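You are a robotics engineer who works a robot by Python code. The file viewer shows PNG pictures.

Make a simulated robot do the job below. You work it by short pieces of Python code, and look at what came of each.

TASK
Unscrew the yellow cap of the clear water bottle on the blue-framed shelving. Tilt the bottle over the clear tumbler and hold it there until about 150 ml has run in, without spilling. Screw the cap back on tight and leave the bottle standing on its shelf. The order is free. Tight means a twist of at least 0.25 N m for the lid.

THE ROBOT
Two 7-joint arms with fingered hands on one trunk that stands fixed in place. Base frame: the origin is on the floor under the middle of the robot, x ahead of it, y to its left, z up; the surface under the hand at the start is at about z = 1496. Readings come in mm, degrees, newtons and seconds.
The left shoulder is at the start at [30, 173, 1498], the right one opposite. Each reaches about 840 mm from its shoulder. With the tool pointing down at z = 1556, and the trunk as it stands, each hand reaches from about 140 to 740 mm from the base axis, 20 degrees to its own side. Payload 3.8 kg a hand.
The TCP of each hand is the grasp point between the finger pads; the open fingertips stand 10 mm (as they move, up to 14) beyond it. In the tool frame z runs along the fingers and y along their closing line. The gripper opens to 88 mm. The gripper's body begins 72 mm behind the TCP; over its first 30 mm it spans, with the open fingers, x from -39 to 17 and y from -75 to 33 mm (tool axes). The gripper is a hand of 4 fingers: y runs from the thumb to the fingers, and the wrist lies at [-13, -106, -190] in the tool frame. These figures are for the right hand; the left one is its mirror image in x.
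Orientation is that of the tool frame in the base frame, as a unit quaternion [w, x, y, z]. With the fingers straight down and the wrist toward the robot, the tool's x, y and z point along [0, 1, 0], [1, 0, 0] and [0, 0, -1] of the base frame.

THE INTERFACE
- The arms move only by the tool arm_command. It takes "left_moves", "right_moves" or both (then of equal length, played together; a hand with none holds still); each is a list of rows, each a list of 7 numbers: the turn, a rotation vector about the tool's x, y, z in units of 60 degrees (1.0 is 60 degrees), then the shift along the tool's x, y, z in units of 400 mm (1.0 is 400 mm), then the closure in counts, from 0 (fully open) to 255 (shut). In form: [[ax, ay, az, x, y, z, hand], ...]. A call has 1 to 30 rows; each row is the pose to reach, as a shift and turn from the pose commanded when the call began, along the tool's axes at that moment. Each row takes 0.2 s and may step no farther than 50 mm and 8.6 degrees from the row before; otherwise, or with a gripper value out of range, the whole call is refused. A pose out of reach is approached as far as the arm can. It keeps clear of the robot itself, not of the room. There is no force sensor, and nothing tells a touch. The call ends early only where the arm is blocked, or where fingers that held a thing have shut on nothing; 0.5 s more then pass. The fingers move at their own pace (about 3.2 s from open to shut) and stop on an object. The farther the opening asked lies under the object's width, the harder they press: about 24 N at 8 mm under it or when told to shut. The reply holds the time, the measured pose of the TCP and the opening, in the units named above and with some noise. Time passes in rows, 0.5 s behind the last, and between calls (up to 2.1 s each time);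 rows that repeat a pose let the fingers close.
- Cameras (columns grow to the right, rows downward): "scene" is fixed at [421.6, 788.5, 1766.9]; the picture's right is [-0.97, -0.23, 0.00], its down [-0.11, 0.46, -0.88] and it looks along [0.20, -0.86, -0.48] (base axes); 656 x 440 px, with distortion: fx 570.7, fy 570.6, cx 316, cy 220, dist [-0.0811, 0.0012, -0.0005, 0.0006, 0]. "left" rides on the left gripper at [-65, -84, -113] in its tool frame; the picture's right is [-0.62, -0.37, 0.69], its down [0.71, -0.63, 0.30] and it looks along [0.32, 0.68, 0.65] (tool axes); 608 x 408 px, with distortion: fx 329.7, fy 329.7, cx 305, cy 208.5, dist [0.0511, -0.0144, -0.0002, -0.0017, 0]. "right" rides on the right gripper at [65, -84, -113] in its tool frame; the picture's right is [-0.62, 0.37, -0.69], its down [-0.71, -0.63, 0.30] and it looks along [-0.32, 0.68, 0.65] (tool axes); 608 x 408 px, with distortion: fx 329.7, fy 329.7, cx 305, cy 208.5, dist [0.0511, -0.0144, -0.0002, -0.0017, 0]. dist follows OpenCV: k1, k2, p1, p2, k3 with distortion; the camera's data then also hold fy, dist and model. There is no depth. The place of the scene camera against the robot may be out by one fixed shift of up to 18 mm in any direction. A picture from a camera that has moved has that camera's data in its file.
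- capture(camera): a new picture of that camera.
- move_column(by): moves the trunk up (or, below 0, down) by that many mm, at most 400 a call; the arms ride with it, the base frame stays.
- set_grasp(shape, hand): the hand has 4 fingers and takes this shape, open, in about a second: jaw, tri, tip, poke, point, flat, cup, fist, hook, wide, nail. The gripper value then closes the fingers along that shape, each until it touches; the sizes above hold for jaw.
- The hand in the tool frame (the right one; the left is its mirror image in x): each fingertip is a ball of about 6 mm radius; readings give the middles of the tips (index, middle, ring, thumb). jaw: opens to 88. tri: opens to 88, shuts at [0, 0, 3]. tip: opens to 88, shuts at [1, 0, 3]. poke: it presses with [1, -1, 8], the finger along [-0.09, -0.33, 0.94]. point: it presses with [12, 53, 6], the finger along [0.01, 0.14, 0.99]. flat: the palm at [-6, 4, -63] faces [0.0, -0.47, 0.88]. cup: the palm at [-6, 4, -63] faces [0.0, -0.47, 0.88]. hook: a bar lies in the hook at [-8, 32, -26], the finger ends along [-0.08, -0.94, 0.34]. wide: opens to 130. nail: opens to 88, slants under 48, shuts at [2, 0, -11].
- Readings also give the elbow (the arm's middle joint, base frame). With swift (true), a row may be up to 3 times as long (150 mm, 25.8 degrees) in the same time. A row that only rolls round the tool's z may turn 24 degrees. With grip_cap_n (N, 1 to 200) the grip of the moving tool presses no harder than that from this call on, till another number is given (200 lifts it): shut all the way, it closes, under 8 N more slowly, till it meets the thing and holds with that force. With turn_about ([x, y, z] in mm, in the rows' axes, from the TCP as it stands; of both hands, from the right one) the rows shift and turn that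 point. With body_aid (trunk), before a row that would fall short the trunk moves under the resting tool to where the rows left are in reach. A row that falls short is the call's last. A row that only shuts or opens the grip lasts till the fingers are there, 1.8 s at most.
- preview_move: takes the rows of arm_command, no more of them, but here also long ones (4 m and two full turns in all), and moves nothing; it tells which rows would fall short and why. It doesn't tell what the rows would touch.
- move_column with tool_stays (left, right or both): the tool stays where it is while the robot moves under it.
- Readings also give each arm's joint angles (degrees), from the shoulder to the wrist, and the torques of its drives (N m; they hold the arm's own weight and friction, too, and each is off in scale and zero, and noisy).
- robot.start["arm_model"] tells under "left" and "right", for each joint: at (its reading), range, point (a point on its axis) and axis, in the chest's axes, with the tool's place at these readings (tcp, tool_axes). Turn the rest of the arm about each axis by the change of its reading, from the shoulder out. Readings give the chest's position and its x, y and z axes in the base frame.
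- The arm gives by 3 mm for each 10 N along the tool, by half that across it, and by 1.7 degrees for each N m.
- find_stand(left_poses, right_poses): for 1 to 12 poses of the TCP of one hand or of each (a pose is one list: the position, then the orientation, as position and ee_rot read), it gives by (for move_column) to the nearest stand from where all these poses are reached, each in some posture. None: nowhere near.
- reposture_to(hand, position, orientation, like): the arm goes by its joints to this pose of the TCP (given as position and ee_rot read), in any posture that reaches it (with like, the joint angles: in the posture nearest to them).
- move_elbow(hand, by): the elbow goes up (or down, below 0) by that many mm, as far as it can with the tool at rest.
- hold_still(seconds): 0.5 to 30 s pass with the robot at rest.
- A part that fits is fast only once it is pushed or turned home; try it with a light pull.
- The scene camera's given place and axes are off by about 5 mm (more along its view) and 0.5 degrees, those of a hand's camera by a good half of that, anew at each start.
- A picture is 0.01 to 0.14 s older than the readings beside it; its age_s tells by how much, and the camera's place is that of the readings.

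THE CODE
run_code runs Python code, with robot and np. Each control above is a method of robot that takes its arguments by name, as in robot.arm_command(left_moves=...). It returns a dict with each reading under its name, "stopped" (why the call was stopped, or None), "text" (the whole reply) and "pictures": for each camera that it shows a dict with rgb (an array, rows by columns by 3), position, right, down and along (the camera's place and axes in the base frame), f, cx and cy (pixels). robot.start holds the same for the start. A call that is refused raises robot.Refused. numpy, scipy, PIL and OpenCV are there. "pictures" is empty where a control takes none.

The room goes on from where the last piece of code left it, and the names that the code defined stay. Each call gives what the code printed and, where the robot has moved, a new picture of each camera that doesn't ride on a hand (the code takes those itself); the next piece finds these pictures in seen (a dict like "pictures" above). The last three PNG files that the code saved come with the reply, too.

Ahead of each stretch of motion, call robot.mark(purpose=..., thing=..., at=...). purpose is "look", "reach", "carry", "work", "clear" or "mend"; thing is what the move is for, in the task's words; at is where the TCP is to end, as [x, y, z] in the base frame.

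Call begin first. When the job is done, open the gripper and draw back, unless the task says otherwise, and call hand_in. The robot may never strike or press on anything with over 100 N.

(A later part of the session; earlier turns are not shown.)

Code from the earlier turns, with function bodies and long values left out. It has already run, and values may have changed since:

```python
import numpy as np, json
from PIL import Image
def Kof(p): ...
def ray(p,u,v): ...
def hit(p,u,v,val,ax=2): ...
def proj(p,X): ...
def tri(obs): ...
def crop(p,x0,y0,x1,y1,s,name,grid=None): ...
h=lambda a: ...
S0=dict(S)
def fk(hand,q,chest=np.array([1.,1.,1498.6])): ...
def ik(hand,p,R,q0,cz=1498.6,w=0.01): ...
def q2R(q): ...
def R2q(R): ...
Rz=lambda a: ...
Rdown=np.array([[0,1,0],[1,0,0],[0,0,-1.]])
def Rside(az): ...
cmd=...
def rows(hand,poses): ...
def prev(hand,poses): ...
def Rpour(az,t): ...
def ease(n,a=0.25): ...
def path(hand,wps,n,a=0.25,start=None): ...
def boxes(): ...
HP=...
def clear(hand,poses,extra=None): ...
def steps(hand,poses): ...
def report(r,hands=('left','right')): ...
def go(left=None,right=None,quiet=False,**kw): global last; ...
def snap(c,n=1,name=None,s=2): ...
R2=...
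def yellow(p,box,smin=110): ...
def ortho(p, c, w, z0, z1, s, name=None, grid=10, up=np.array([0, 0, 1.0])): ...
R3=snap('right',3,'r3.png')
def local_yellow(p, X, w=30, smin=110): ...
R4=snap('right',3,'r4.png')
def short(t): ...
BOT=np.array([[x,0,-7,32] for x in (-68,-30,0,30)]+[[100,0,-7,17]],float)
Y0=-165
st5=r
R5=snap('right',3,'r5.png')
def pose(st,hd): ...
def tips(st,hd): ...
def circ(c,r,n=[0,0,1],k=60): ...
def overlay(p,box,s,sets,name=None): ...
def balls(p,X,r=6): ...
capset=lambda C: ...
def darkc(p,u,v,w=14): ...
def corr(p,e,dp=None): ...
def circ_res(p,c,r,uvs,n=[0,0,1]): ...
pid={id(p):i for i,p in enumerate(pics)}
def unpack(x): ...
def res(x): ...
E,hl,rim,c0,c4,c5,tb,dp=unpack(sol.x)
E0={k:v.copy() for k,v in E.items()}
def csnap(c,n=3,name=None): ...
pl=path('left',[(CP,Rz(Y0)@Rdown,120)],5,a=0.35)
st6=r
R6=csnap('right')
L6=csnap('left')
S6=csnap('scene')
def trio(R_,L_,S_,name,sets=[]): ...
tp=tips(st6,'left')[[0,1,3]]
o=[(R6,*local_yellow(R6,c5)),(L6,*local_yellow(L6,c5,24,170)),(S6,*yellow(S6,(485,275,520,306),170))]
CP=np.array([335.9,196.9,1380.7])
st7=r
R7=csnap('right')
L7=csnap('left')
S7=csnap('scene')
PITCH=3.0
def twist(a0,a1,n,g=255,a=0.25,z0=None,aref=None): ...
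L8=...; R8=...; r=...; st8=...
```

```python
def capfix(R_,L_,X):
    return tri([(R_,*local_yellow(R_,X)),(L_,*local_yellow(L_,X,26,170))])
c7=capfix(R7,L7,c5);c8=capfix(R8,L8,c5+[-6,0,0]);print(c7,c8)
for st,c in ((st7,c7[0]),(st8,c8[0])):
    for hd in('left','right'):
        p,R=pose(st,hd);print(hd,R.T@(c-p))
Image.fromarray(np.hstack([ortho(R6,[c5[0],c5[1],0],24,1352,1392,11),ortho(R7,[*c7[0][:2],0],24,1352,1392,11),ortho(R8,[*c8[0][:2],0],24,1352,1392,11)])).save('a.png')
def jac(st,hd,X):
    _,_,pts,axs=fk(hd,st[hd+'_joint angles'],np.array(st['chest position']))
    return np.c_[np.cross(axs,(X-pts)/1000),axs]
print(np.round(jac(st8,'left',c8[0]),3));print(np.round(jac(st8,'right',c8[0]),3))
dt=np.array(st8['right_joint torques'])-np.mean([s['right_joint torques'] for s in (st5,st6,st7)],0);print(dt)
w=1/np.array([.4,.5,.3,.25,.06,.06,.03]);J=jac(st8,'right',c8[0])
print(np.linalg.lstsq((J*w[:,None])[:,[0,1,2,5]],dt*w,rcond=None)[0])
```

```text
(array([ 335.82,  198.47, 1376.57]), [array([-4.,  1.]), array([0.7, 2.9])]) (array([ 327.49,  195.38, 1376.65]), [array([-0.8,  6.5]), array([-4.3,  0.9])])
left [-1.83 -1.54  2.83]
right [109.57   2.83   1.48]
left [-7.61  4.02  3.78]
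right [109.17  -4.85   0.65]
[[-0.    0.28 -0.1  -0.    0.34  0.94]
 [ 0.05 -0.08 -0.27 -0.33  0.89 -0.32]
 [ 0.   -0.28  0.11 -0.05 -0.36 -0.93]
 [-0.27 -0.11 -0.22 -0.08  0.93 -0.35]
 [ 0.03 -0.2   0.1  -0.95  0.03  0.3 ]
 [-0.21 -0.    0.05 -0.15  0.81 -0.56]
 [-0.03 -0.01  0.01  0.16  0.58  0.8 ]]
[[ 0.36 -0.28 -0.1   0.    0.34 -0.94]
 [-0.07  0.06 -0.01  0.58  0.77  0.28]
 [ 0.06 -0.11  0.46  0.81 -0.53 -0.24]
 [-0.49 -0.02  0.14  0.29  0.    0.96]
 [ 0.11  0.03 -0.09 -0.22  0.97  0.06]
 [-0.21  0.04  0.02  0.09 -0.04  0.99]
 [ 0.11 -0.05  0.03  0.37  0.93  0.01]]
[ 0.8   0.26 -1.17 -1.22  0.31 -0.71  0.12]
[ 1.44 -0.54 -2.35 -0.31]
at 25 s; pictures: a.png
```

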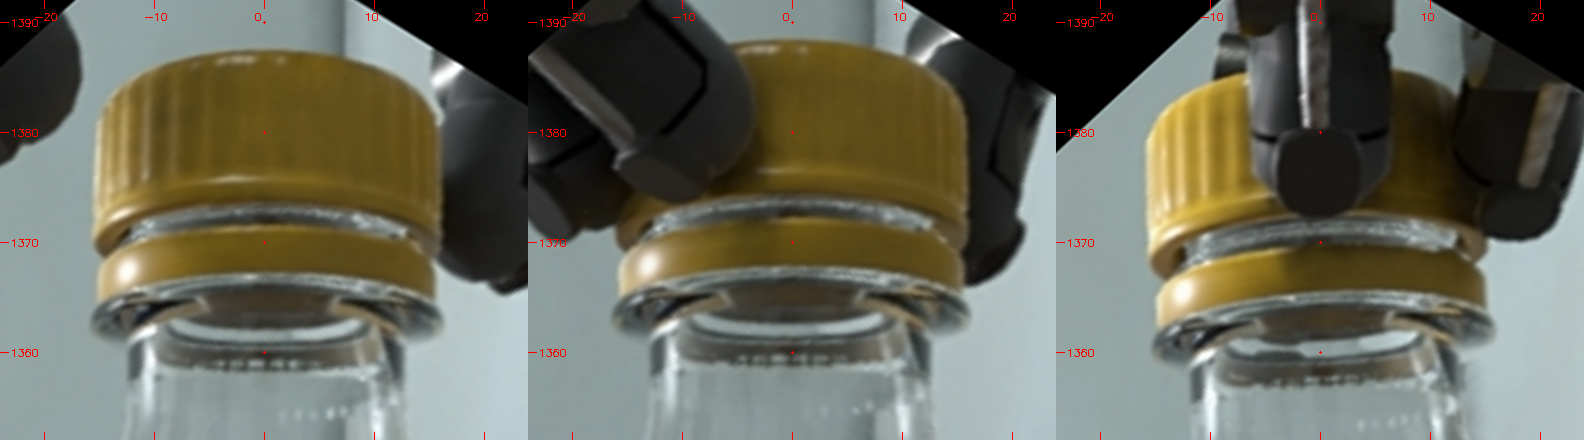

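```python
pl=[(cmd['left'][0],cmd['left'][1],120)]+[(CP+[0,0,0.5],R,120) for p,R,g in twist(Y0+60,Y0,4)]
r=go(left=pl); print(r['left_fingertips']); report(r,['right']); st9=r
R9=csnap('right',3,'c.png');L9=csnap('left');S9=csnap('scene'); trio(R9,L9,S9,'b.png')
c9=capfix(R9,L9,c5);print(c9)
Image.fromarray(np.hstack([ortho(R6,[335.8,197.3,0],24,1352,1392,11),ortho(R9,[*c9[0][:2],0],24,1352,1392,11)])).save('a.png')
```

```text
t 27.5 stopped None chest [0.1, -0.7, 1327.0]
left [336.4, 196.1, 1380.3] err [ 0.5 -0.8 -0.9] [-0.3  -0.2  -0.14] w 46.7 
   q [12.4, 16.4, 23.5, 93.1, -6.8, 108.3, -146.5] elbow [153.8, 287.7, 1606.0] 
   tau [-3.49, -9.17, 3.17, -4.8, 0.19, 0.52, 0.11]
[[-6.8, 28.9, 3.2], [7.8, 29.0, 4.0], [21.1, -5.8, -47.2], [-0.1, -30.7, 2.3]]
t 27.5 stopped None chest [0.1, -0.7, 1327.0]
right [333.2, 196.5, 1266.9] err [ 0.01 -0.26 -0.1 ] [ 0.15  0.19 -0.12] w 47.4 
   q [35.2, 92.7, 64.2, 134.8, -11.3, -34.8, -5.8] elbow [309.0, -312.8, 1246.0] 
   tau [-4.99, -10.28, 10.26, 2.57, -0.9, 0.27, 0.22]
(array([ 337.3 ,  193.25, 1374.74]), [array([ 3.9, -1.3]), array([-0.4, -2.8])])
at 27 s; pictures: scene, c.png, b.png, a.png
```

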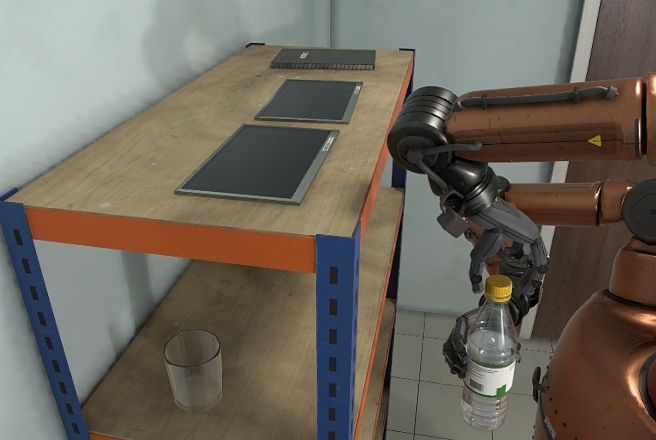

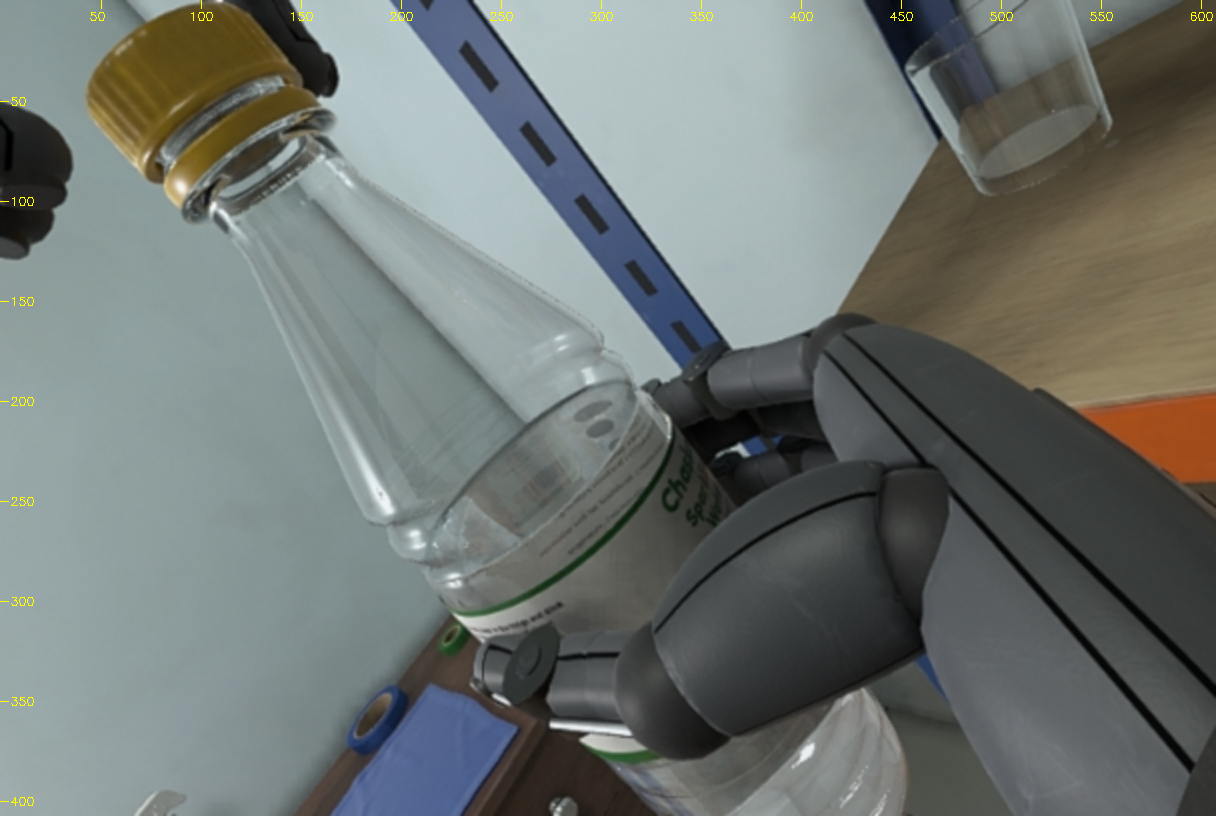

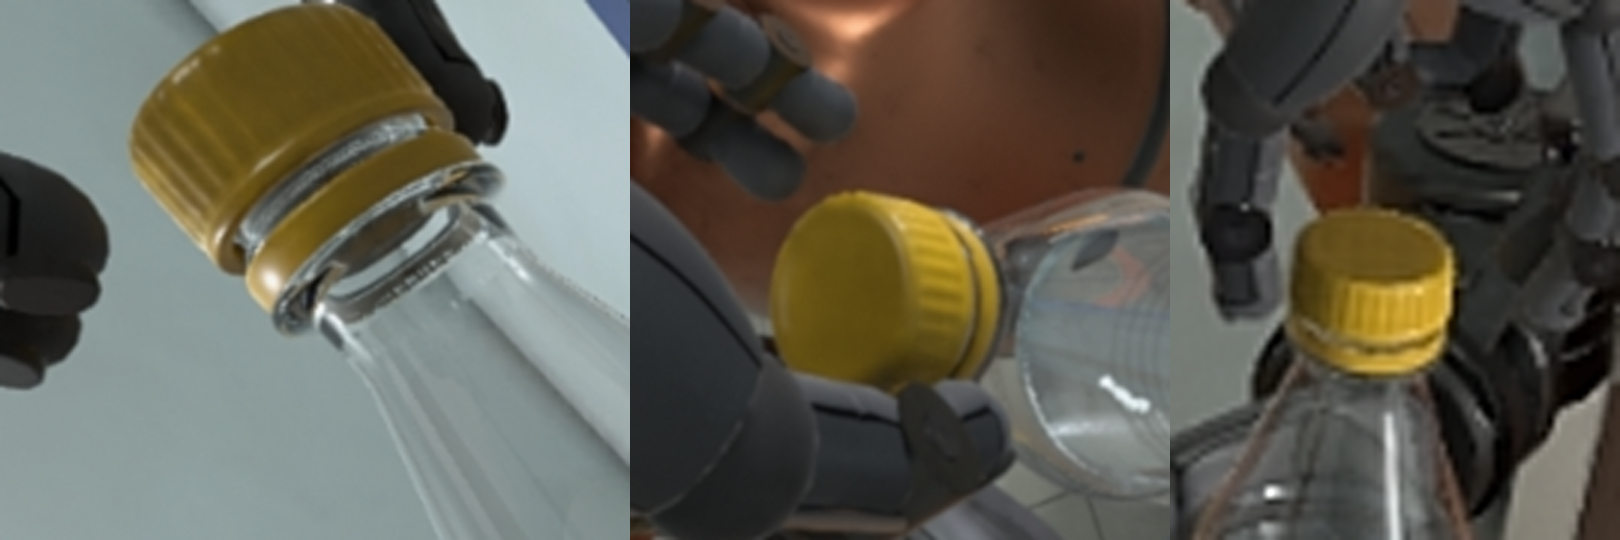

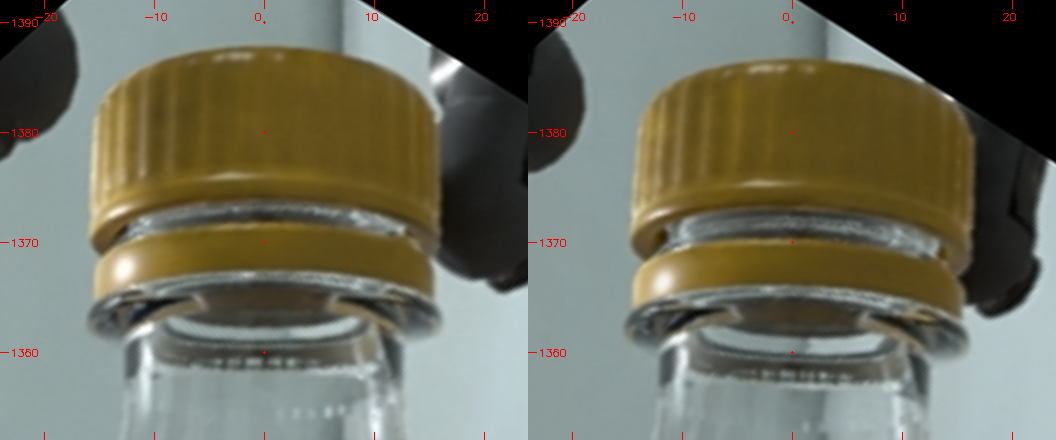

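```python
C1=np.array([338.0,194.6,1381.6])
r=go(left=[(C1,Rz(Y0)@Rdown,120),(C1,Rz(Y0)@Rdown,255)],grip_cap_n=11); print(r['left_fingertips'])
CP=np.array([336.0,196.6,1381.8]); PITCH=4.0
pl=twist(Y0,Y0+120,9)
pl=[(p+(C1-CP)*max(0,1-(i+1)/6),R,g) for i,(p,R,g) in enumerate(pl)]
print(steps('left',pl))
try: r=go(left=pl)
except robot.Refused as e:
    print(e)
    pl=twist(Y0,Y0+120,17,a=0.12);pl=[(p+(C1-CP)*max(0,1-(i+1)/8),R,g) for i,(p,R,g) in enumerate(pl)];r=go(left=pl)
print(r['left_fingertips']); report(r,['right']); st10=r
R10=csnap('right');L10=csnap('left');S10=csnap('scene'); trio(R10,L10,S10,'b.png')
c10=capfix(R10,L10,c5);print(c10)
Image.fromarray(np.hstack([ortho(R6,[335.8,197.3,0],24,1352,1392,11),ortho(R10,[335.8,197.3,0],24,1352,1392,11)])).save('a.png')
```

```text
t 29.3 stopped None chest [0.0, -0.6, 1327.0]
left [338.9, 194.4, 1380.3] err [ 0.9 -0.2 -1.3] [-0.25  0.05  0.11] w 24.6 
   q [12.1, 16.9, 23.5, 92.7, -6.6, 108.2, -145.8] elbow [155.1, 288.5, 1603.8] 
   tau [-3.17, -9.35, 3.03, -4.48, 0.14, 0.3, 0.11]
[[-6.5, 18.0, 4.2], [6.3, 17.2, 3.3], [20.6, -6.3, -49.5], [0.0, -20.0, 2.2]]
(np.float64(0.5), np.float64(17.7))
t 31.6 stopped None chest [0.0, -0.6, 1327.0]
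left [336.1, 197.0, 1381.8] err [ 0.1   0.4  -1.33] [-0.06 -0.15 -0.08] w 24.2 
   q [23.4, -16.8, 15.0, 123.3, 19.8, 50.1, -67.4] elbow [-21.0, 250.5, 1635.5] 
   tau [-0.96, -4.29, 2.34, -5.9, 0.44, -0.31, 0.17]
[[-6.7, 16.7, 3.4], [6.3, 17.2, 3.3], [21.3, -3.6, -55.5], [0.0, -20.0, 2.2]]
t 31.6 stopped None chest [0.0, -0.6, 1327.0]
right [332.7, 196.6, 1267.3] err [-0.49 -0.16  0.3 ] [ 0.31 -0.13  0.11] w 47.4 
   q [35.3, 92.7, 64.1, 134.8, -11.6, -34.6, -6.0] elbow [308.8, -310.3, 1243.6] 
   tau [-5.04, -9.95, 9.05, 2.05, -0.7, 0.0, 0.19]
(array([ 334.64,  195.43, 1375.84]), [array([-0.1,  2.8]), array([-1.5, -1.2])])
at 32 s; pictures: scene, b.png, a.png
```

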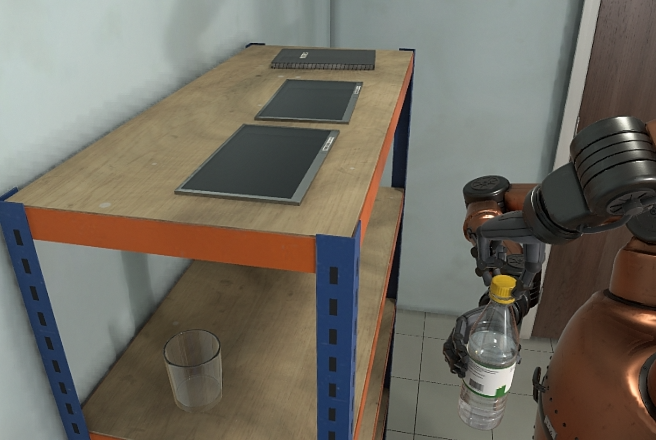

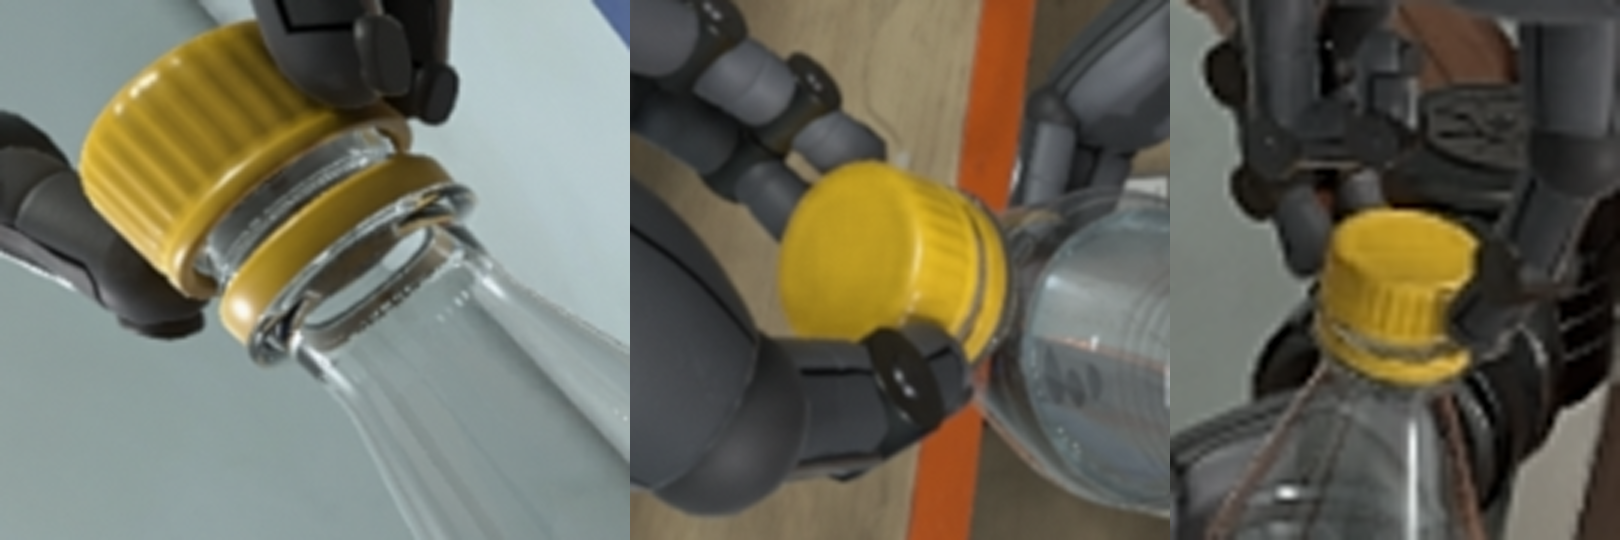

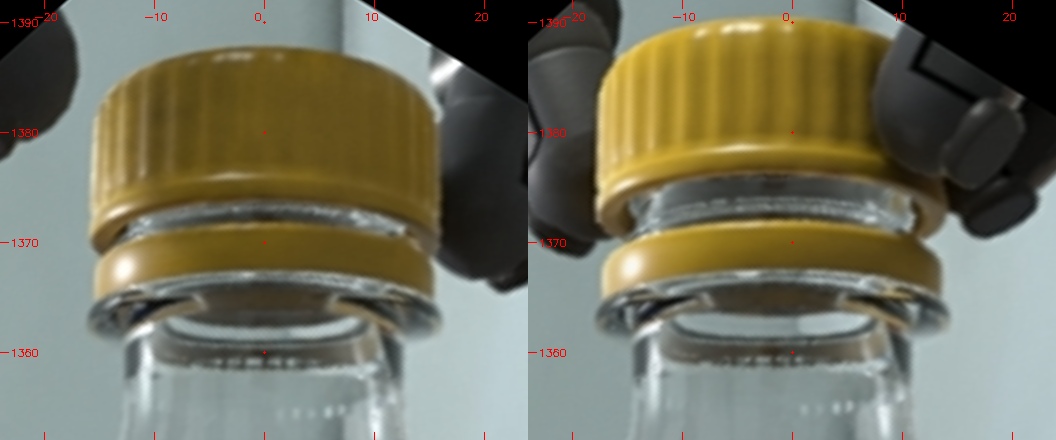

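```python
PITCH=5.5
zA=cmd['left'][0].copy(); aA=Y0+120
pl=twist(aA,105,11,z0=zA,aref=aA)
t=prev('left',pl+twist(105,195,7,z0=zA,aref=aA));print(steps('left',pl),clear('left',pl),short(t))
if 'every row' in prev('left',pl):
    r=go(left=pl)
    print(r['left_fingertips']); report(r,['right']); st11=r
    R11=csnap('right');L11=csnap('left');S11=csnap('scene'); trio(R11,L11,S11,'b.png')
    Image.fromarray(np.hstack([ortho(R10,[335.8,197.3,0],24,1352,1397,11),ortho(R11,[335.8,197.3,0],24,1352,1397,11)])).save('a.png')
```

```text
(np.float64(0.3), np.float64(18.1)) {'top': (46, 10, 13), 'beam': (47, 10, 13)} left hand would fall short: row 14, 15 (row 14: joint 6, 7 at its end (1 is at the shoulder); short by 1.0 mm and 13.0 degrees; another posture of the arm reaches the last pose; with body_aid the robot looks for a place from which
t 35.2 stopped None chest [-0.1, -0.5, 1327.4]
left [336.4, 196.2, 1385.9] err [ 0.4  -0.4   0.48] [ 0.    0.   -0.07] w 24.2 
   q [87.9, -40.4, 87.0, 110.4, -16.0, 80.3, 105.9] elbow [58.5, 61.6, 1633.9] 
   tau [-1.83, 2.84, -1.14, -5.05, -0.44, -0.01, 0.09]
[[-6.7, 16.7, 3.4], [6.3, 17.2, 3.3], [21.3, -3.6, -55.5], [-1.0, -19.9, 2.1]]
t 35.2 stopped None chest [-0.1, -0.5, 1327.4]
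right [333.2, 196.4, 1266.8] err [ 0.01 -0.36 -0.2 ] [0.23 0.03 0.06] w 47.4 
   q [35.3, 92.7, 64.1, 134.8, -11.5, -34.7, -5.9] elbow [308.8, -310.3, 1243.6] 
   tau [-5.47, -10.04, 10.12, 2.54, -0.93, 0.26, 0.22]
at 35 s; pictures: scene, b.png, a.png
```

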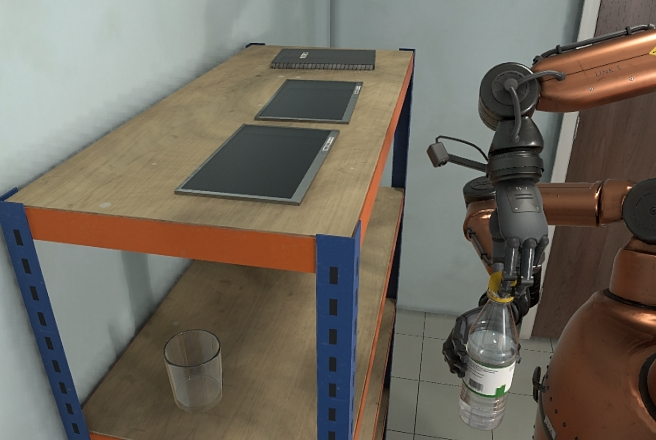

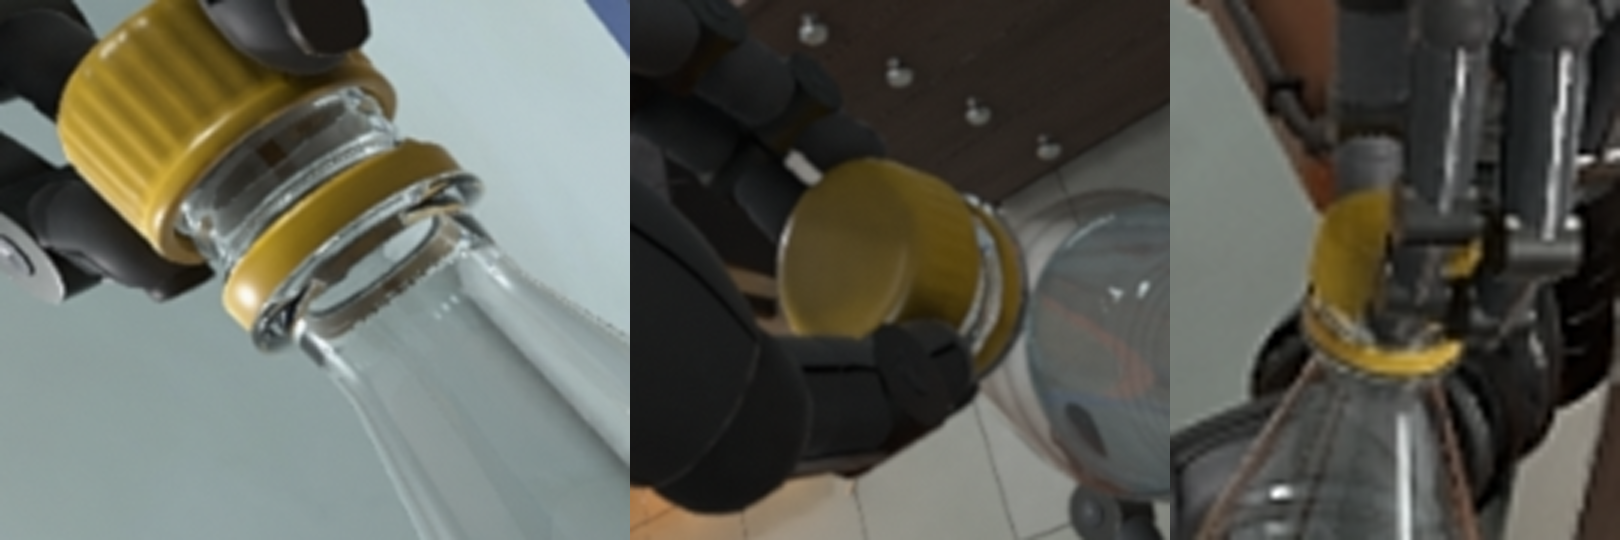

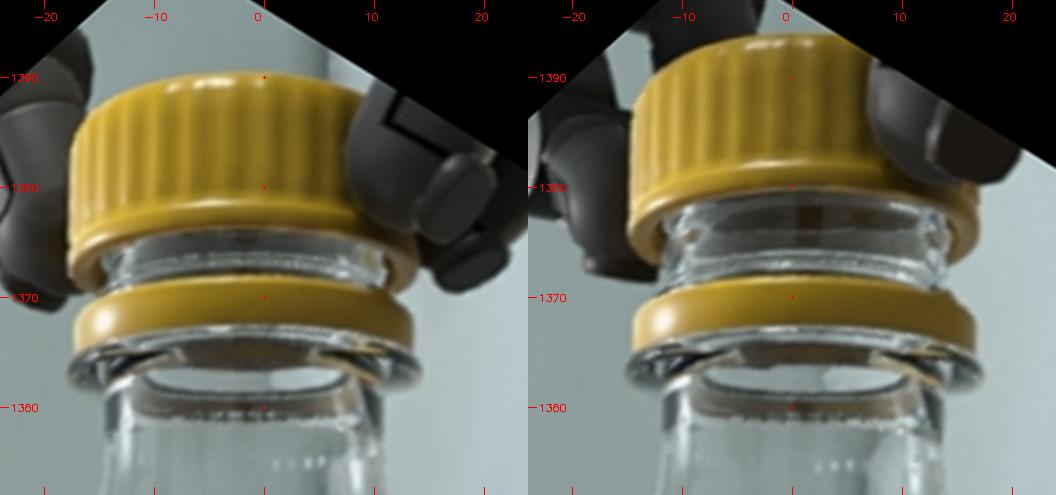

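```python
zB=cmd['left'][0].copy()
pl=[(zB+[0,0,0.4],Rz(115)@Rdown,255),(zB+[0,0,1.5],Rz(122)@Rdown,255),(zB+[0,0,4],Rz(125)@Rdown,255)]
r=go(left=pl)
print(r['left_fingertips']); report(r,['right']); st12=r
R12=csnap('right');L12=csnap('left');S12=csnap('scene'); trio(R12,L12,S12,'b.png')
Image.fromarray(np.hstack([ortho(R11,[335.8,197.3,0],24,1352,1397,11),ortho(R12,[335.8,197.3,0],24,1352,1397,11)])).save('a.png')
```

```text
t 36.3 stopped None chest [0.1, -0.9, 1327.0]
left [335.8, 195.8, 1390.5] err [-0.2  -0.8   1.08] [-0.11 -0.03 -0.2 ] w 24.2 
   q [97.3, -45.0, 88.3, 103.0, -8.3, 91.2, 114.7] elbow [93.2, 44.9, 1617.9] 
   tau [-2.84, 4.32, -2.04, -4.6, -0.43, 0.23, 0.09]
[[-6.7, 16.7, 3.4], [6.3, 17.2, 3.3], [21.3, -3.6, -55.5], [-1.0, -19.9, 2.1]]
t 36.3 stopped None chest [0.1, -0.9, 1327.0]
right [333.3, 196.2, 1267.1] err [ 0.11 -0.56  0.1 ] [0.23 0.03 0.06] w 47.2 
   q [35.2, 92.6, 64.2, 134.8, -11.4, -34.8, -5.9] elbow [309.4, -311.4, 1246.9] 
   tau [-5.18, -10.27, 10.27, 2.41, -0.89, 0.3, 0.21]
at 36 s; pictures: scene, b.png, a.png
```

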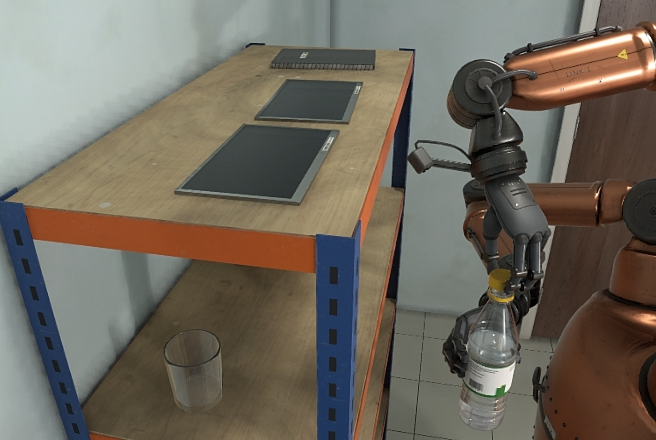

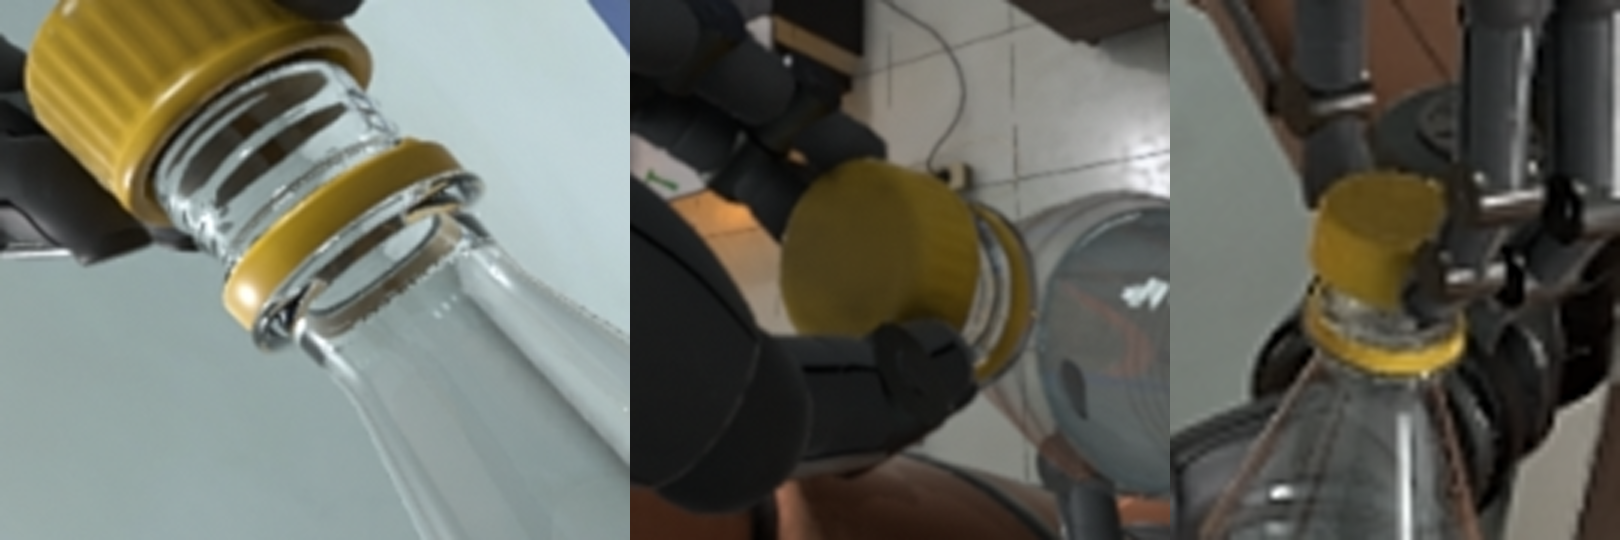

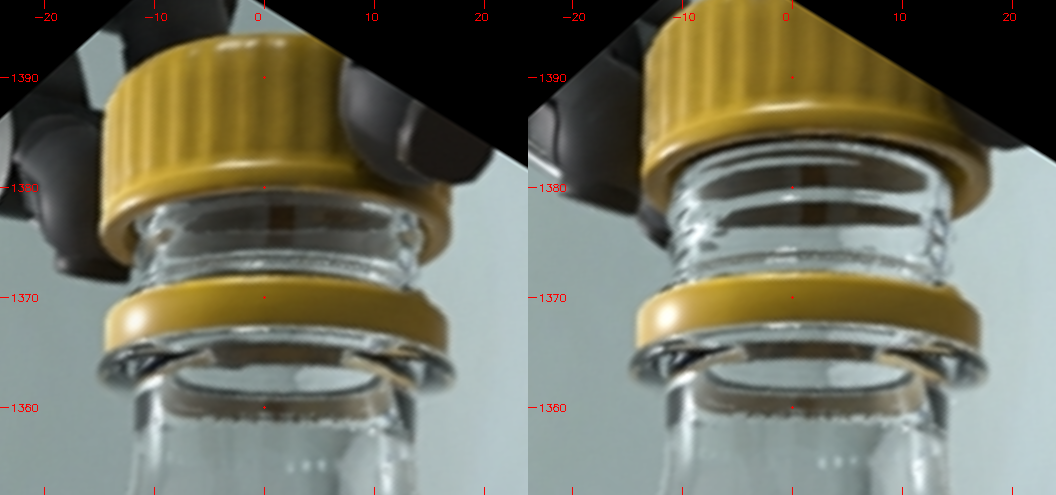

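```python
cR2,cR3,cR4,cR5=[corr(p,E0['right']+dp[pid[id(p)]]) for p in (R2,R3,R4,R5)]; cS0=corr(S0,E0['scene'])
Image.fromarray(np.hstack([ortho(cR2,[c0[0],c0[1],0],42,1135,1372,5),ortho(cR3,[c0[0],c0[1],0],42,1135,1372,5),ortho(R12,[337.2,196.5,21],42,1135,1372,5)])).save('a.png')
Image.fromarray(np.hstack([ortho(p,[rim[0],rim[1],0],46,1130,1260,6) for p in (cR2,cR5,cR4)])).save('b.png')
```

```text
at 36 s; pictures: a.png, b.png
```

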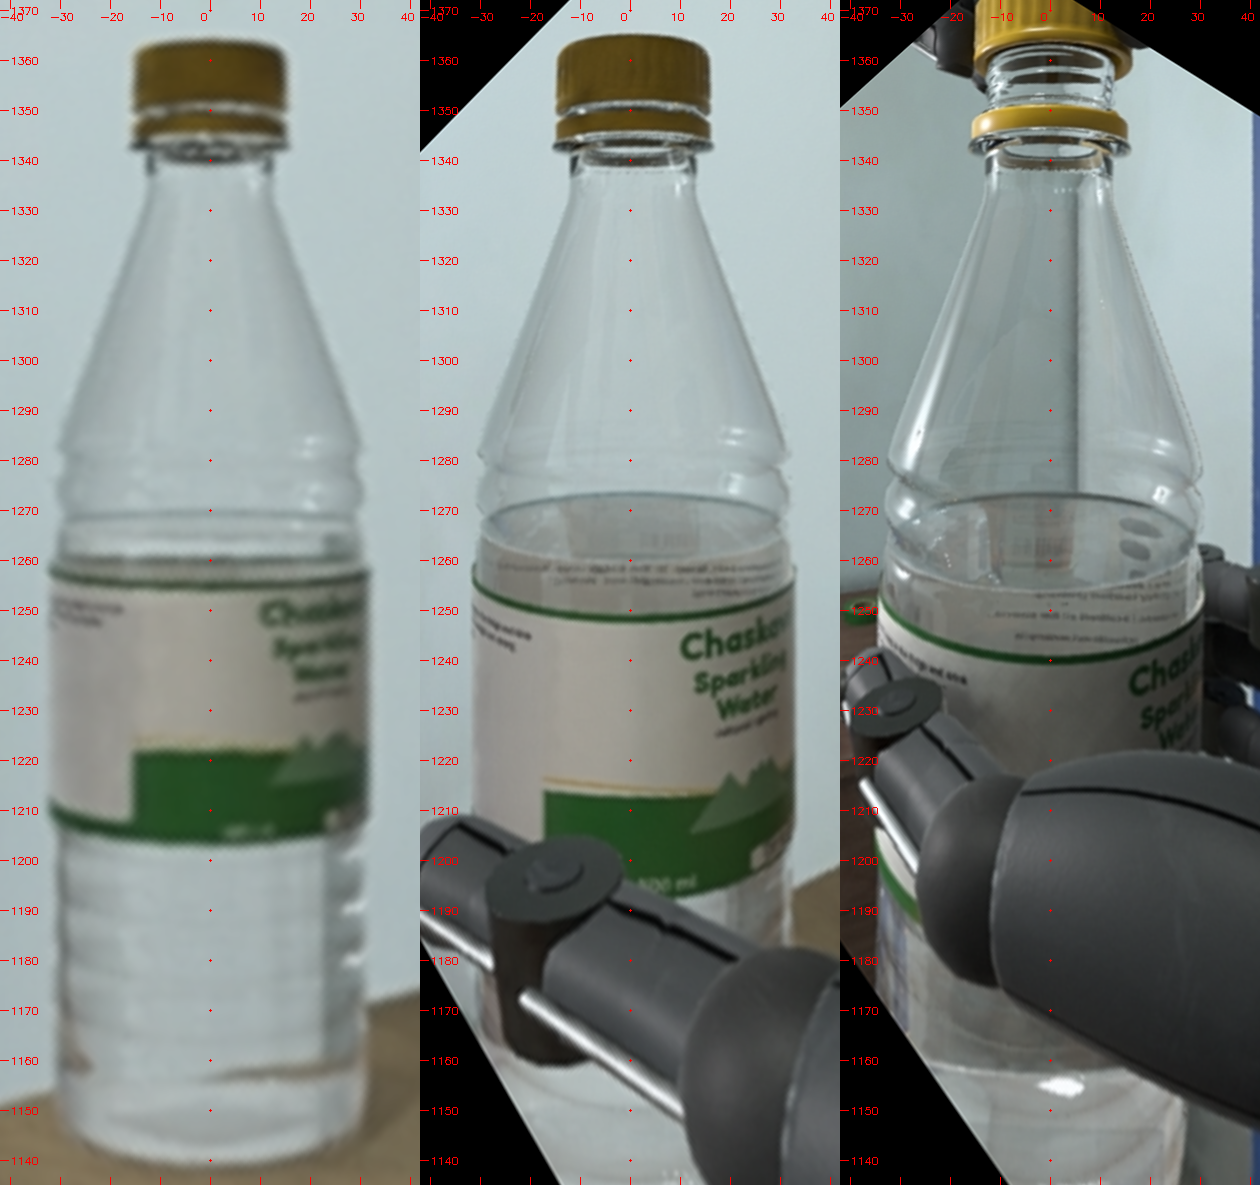

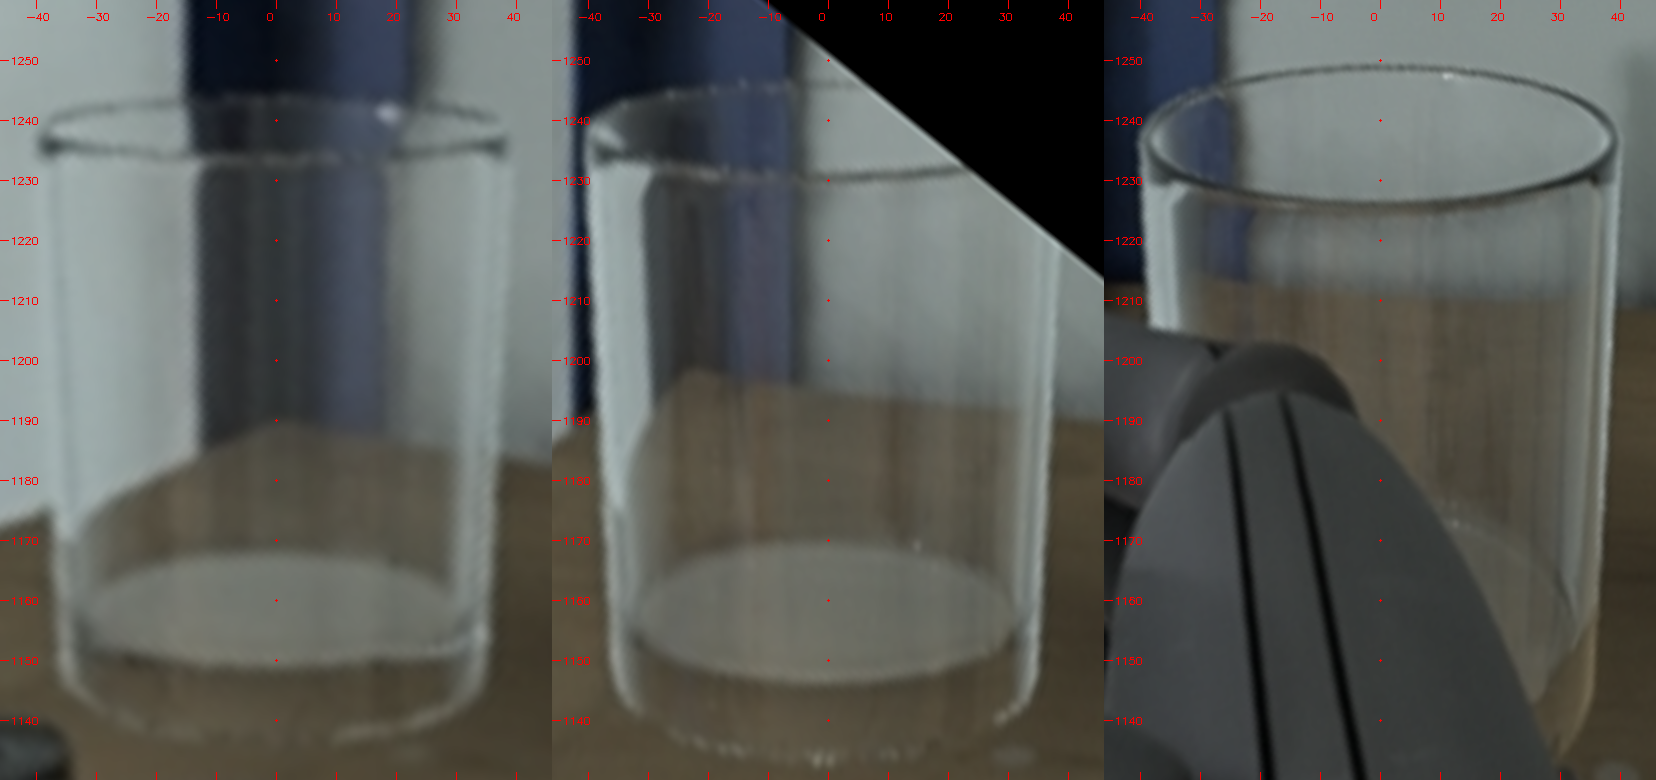

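```python
hs=np.arange(2.25,214.5,0.5); rb=np.interp(hs,[2,8,137,192,195,214.5],[26,30.4,30.4,11.6,10.8,10.8])
def Vkeep(th,head=0):
    t=np.radians(th); # level through the lip's low point
    u=((214.5-hs)*np.cos(t)-10.8*np.sin(t)+head)/np.sin(t); x=np.clip(u/rb,-1,1)
    return (rb**2*(np.arcsin(x)+x*np.sqrt(1-x*x)+np.pi/2)).sum()*0.5/1000
V0=(np.pi*rb**2)[hs<121].sum()*0.5/1000; print('V0',V0,'cap',(np.pi*rb**2).sum()*.5/1000)
print([(t,round(V0-Vkeep(t))) for t in range(68,92,1)])
def Vt(z):
    zz=np.linspace(1159,z,100);return np.trapezoid(np.pi*np.interp(zz,[1159,1239],[33,37.3])**2,zz)/1000
print([(z,round(Vt(z))) for z in range(1170,1212,5)])
MOUTH=np.array([114.5,3.3,-1.]); BAX=np.array([1,0.02,0]);BAX/=np.linalg.norm(BAX)
AP=55; ph=np.radians(AP-37); tdir=np.array([-np.sin(ph),np.cos(ph),0]); DOWN=Rside(AP).T@tdir
LIP=MOUTH+11.5*DOWN; TC=rim[:3].copy()
def pourpose(th,back,up):
    R=Rpour(AP,th); return (TC-back*tdir+[0,0,up]-R@LIP,R,255)
ro=lambda s:np.interp(214.5-s,[0,137,192,196,197,203,204,214.5],[32,32,12.7,12.7,16,15.5,13,12.3])
ss=np.arange(0,215,2.);BS=np.vstack([circ(MOUTH-s*BAX,ro(s),BAX,36) for s in ss])
TS=np.vstack([circ([TC[0],TC[1],z],np.interp(z,[1146,1239],[36,40]),k=72) for z in np.linspace(1146,1240,14)])
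from scipy.spatial import cKDTree
tree=cKDTree(TS)
def bclear(poses):
    return [(round(tree.query(BS@R.T+p)[0].min()),round((BS@R.T+p)[:,2].min()-1146),round((tree.query(HP[:,:3]@R.T+p)[0]-HP[:,3]).min())) for p,R,g in poses]
wp=[([470,150,1267],Rside(85),255),([620,108,1262],Rpour(64,14),255),pourpose(42,48,92),pourpose(60,22,52),pourpose(72,12,30)]
for w_ in wp: print(np.round(w_[0]))
pr=path('right',wp,30,a=0.25)
print(steps('right',pr),clear('right',pr,BOT),bclear(pr))
print(short(prev('right',pr[1::2]+[pourpose(t,10,20) for t in (76,80,84,88)])),bclear([pourpose(t,10,20) for t in (76,80,84,88)]))
def camat(p,R):
    q=dict(R5);q['position']=p+R@[65,-84,-113];pp,RR=pose(st5,'right')
    for k in('right','down','along'): q[k]=R@RR.T@R5[k]
    return q
q=camat(*pourpose(83,10,20)[:2]);print(q['position'],proj(q,circ([TC[0],TC[1],1200],35,k=6)),proj(q,TC))
```

```text
V0 343.096892424886 cap 479.1665430705863
[(68, -110), (69, -106), (70, -101), (71, -97), (72, -91), (73, -85), (74, -78), (75, -69), (76, -60), (77, -49), (78, -35), (79, -20), (80, -2), (81, 18), (82, 39), (83, 61), (84, 83), (85, 106), (86, 129), (87, 152), (88, 174), (89, 196), (90, 218), (91, 239)]
[(1170, 38), (1175, 56), (1180, 74), (1185, 93), (1190, 112), (1195, 131), (1200, 150), (1205, 169), (1210, 189)]
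[ 470  150 1267]
[ 620  108 1262]
[ 772.  103. 1251.]
[ 770.  108. 1241.]
[ 769.  109. 1241.]
(np.float64(30.8), np.float64(6.6)) {'low': (18, 13, 14)} [(326, 21, 292), (321, 21, 288), (313, 21, 281), (302, 21, 272), (288, 21, 260), (272, 21, 246), (252, 21, 228), (230, 21, 207), (209, 21, 187), (188, 21, 168), (168, 20, 152), (150, 19, 139), (133, 17, 129), (118, 15, 121), (103, 13, 114), (89, 12, 107), (74, 10, 102), (61, 9, 84), (54, 9, 67), (51, 8, 58), (50, 9, 57), (48, 10, 58), (42, 11, 60), (33, 13, 62), (25, 17, 64), (20, 23, 66), (17, 27, 67), (14, 31, 68), (12, 33, 69), (12, 34, 70)]
every row is in reach right [(5, 38, 72), (8, 52, 75), (10, 67, 78), (12, 81, 81)]
[ 615.85  126.07 1261.85] [[-313.2   124.04]
 [-155.3   225.82]
 [  -1.85  245.99]
 [   0.83  205.76]
 [ -92.51  146.42]
 [-244.42   94.84]] [[-20.52  85.07]]
at 36 s; pictures: scene
```

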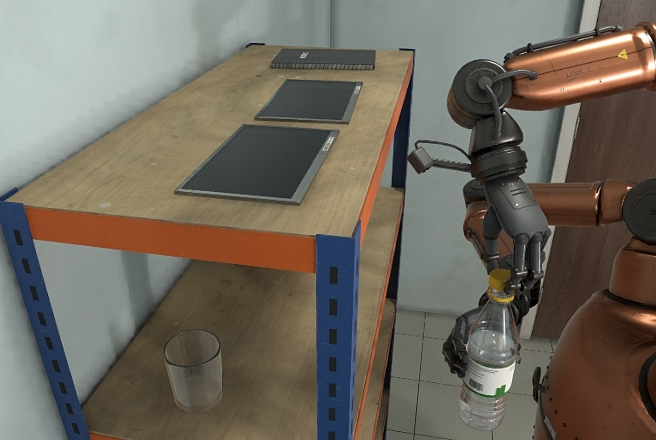

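```python
wp=[([470,150,1270],Rside(85),255),([620,108,1273],Rpour(64,14),255),pourpose(42,48,103),pourpose(60,22,58),pourpose(72,12,34)]
pr=[tuple(cmd['right'])]*2+path('right',wp,28,a=0.25)
zC=cmd['left'][0].copy()
pl=[(zC+[0,0,d],cmd['left'][1],255) for d in [5,13,23,31,35]+[35]*25]
print(steps('right',pr),clear('right',pr,BOT),np.min(bclear(pr),0))
t=robot.preview_move(left_moves=rows('left',pl),right_moves=rows('right',pr))['text'];print(short(t))
if 'every row' in t:
    robot.mark(purpose='carry',thing='clear water bottle',at=wp[-1][0].tolist())
    r=go(left=pl,right=pr); print(r['left_fingertips'],r['right_fingertips']); st13=r
    R13=csnap('right',3,'r.png');S13=csnap('scene',6);L13=csnap('left',3,'l.png')
    crop(S13,130,250,330,430,6,'a.png',10)
```

```text
(np.float64(33.2), np.float64(7.1)) {'beam': (58, 12, 18), 'low': (24, 11, 14)} [15 20 57]
every row is in reach left
t 42.5 stopped None chest [0.4, -0.8, 1327.2]
left [335.0, 195.1, 1424.2] err [-1.   -1.5  -0.22] [-0.11 -0.03 -0.2 ] w 24.4 
   q [95.9, -43.6, 86.3, 98.1, -10.1, 96.8, 113.0] elbow [88.0, 50.7, 1621.0] 
   tau [-2.45, 3.69, -1.67, -4.77, -0.47, 0.17, 0.11]
right [768.5, 106.0, 1245.1] err [-0.79 -3.47 -0.14] [-0.06 -0.11 -0.06] w 47.2 
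   q [2.6, 82.1, 43.8, 58.0, -8.0, -34.8, -39.0] elbow [355.0, -170.1, 1353.5] 
   tau [-8.83, -22.95, 7.68, -3.74, -0.87, -1.11, 0.12]
[[-6.7, 16.7, 3.4], [7.8, 17.4, 4.0], [21.3, -3.6, -55.5], [1.8, -19.8, 2.2]] [[3.8, 36.3, 2.9], [-10.0, 35.5, 2.0], [-23.7, 35.0, -0.4], [-0.6, -30.7, 1.8]]
at 42 s; pictures: scene, r.png, l.png, a.png
```

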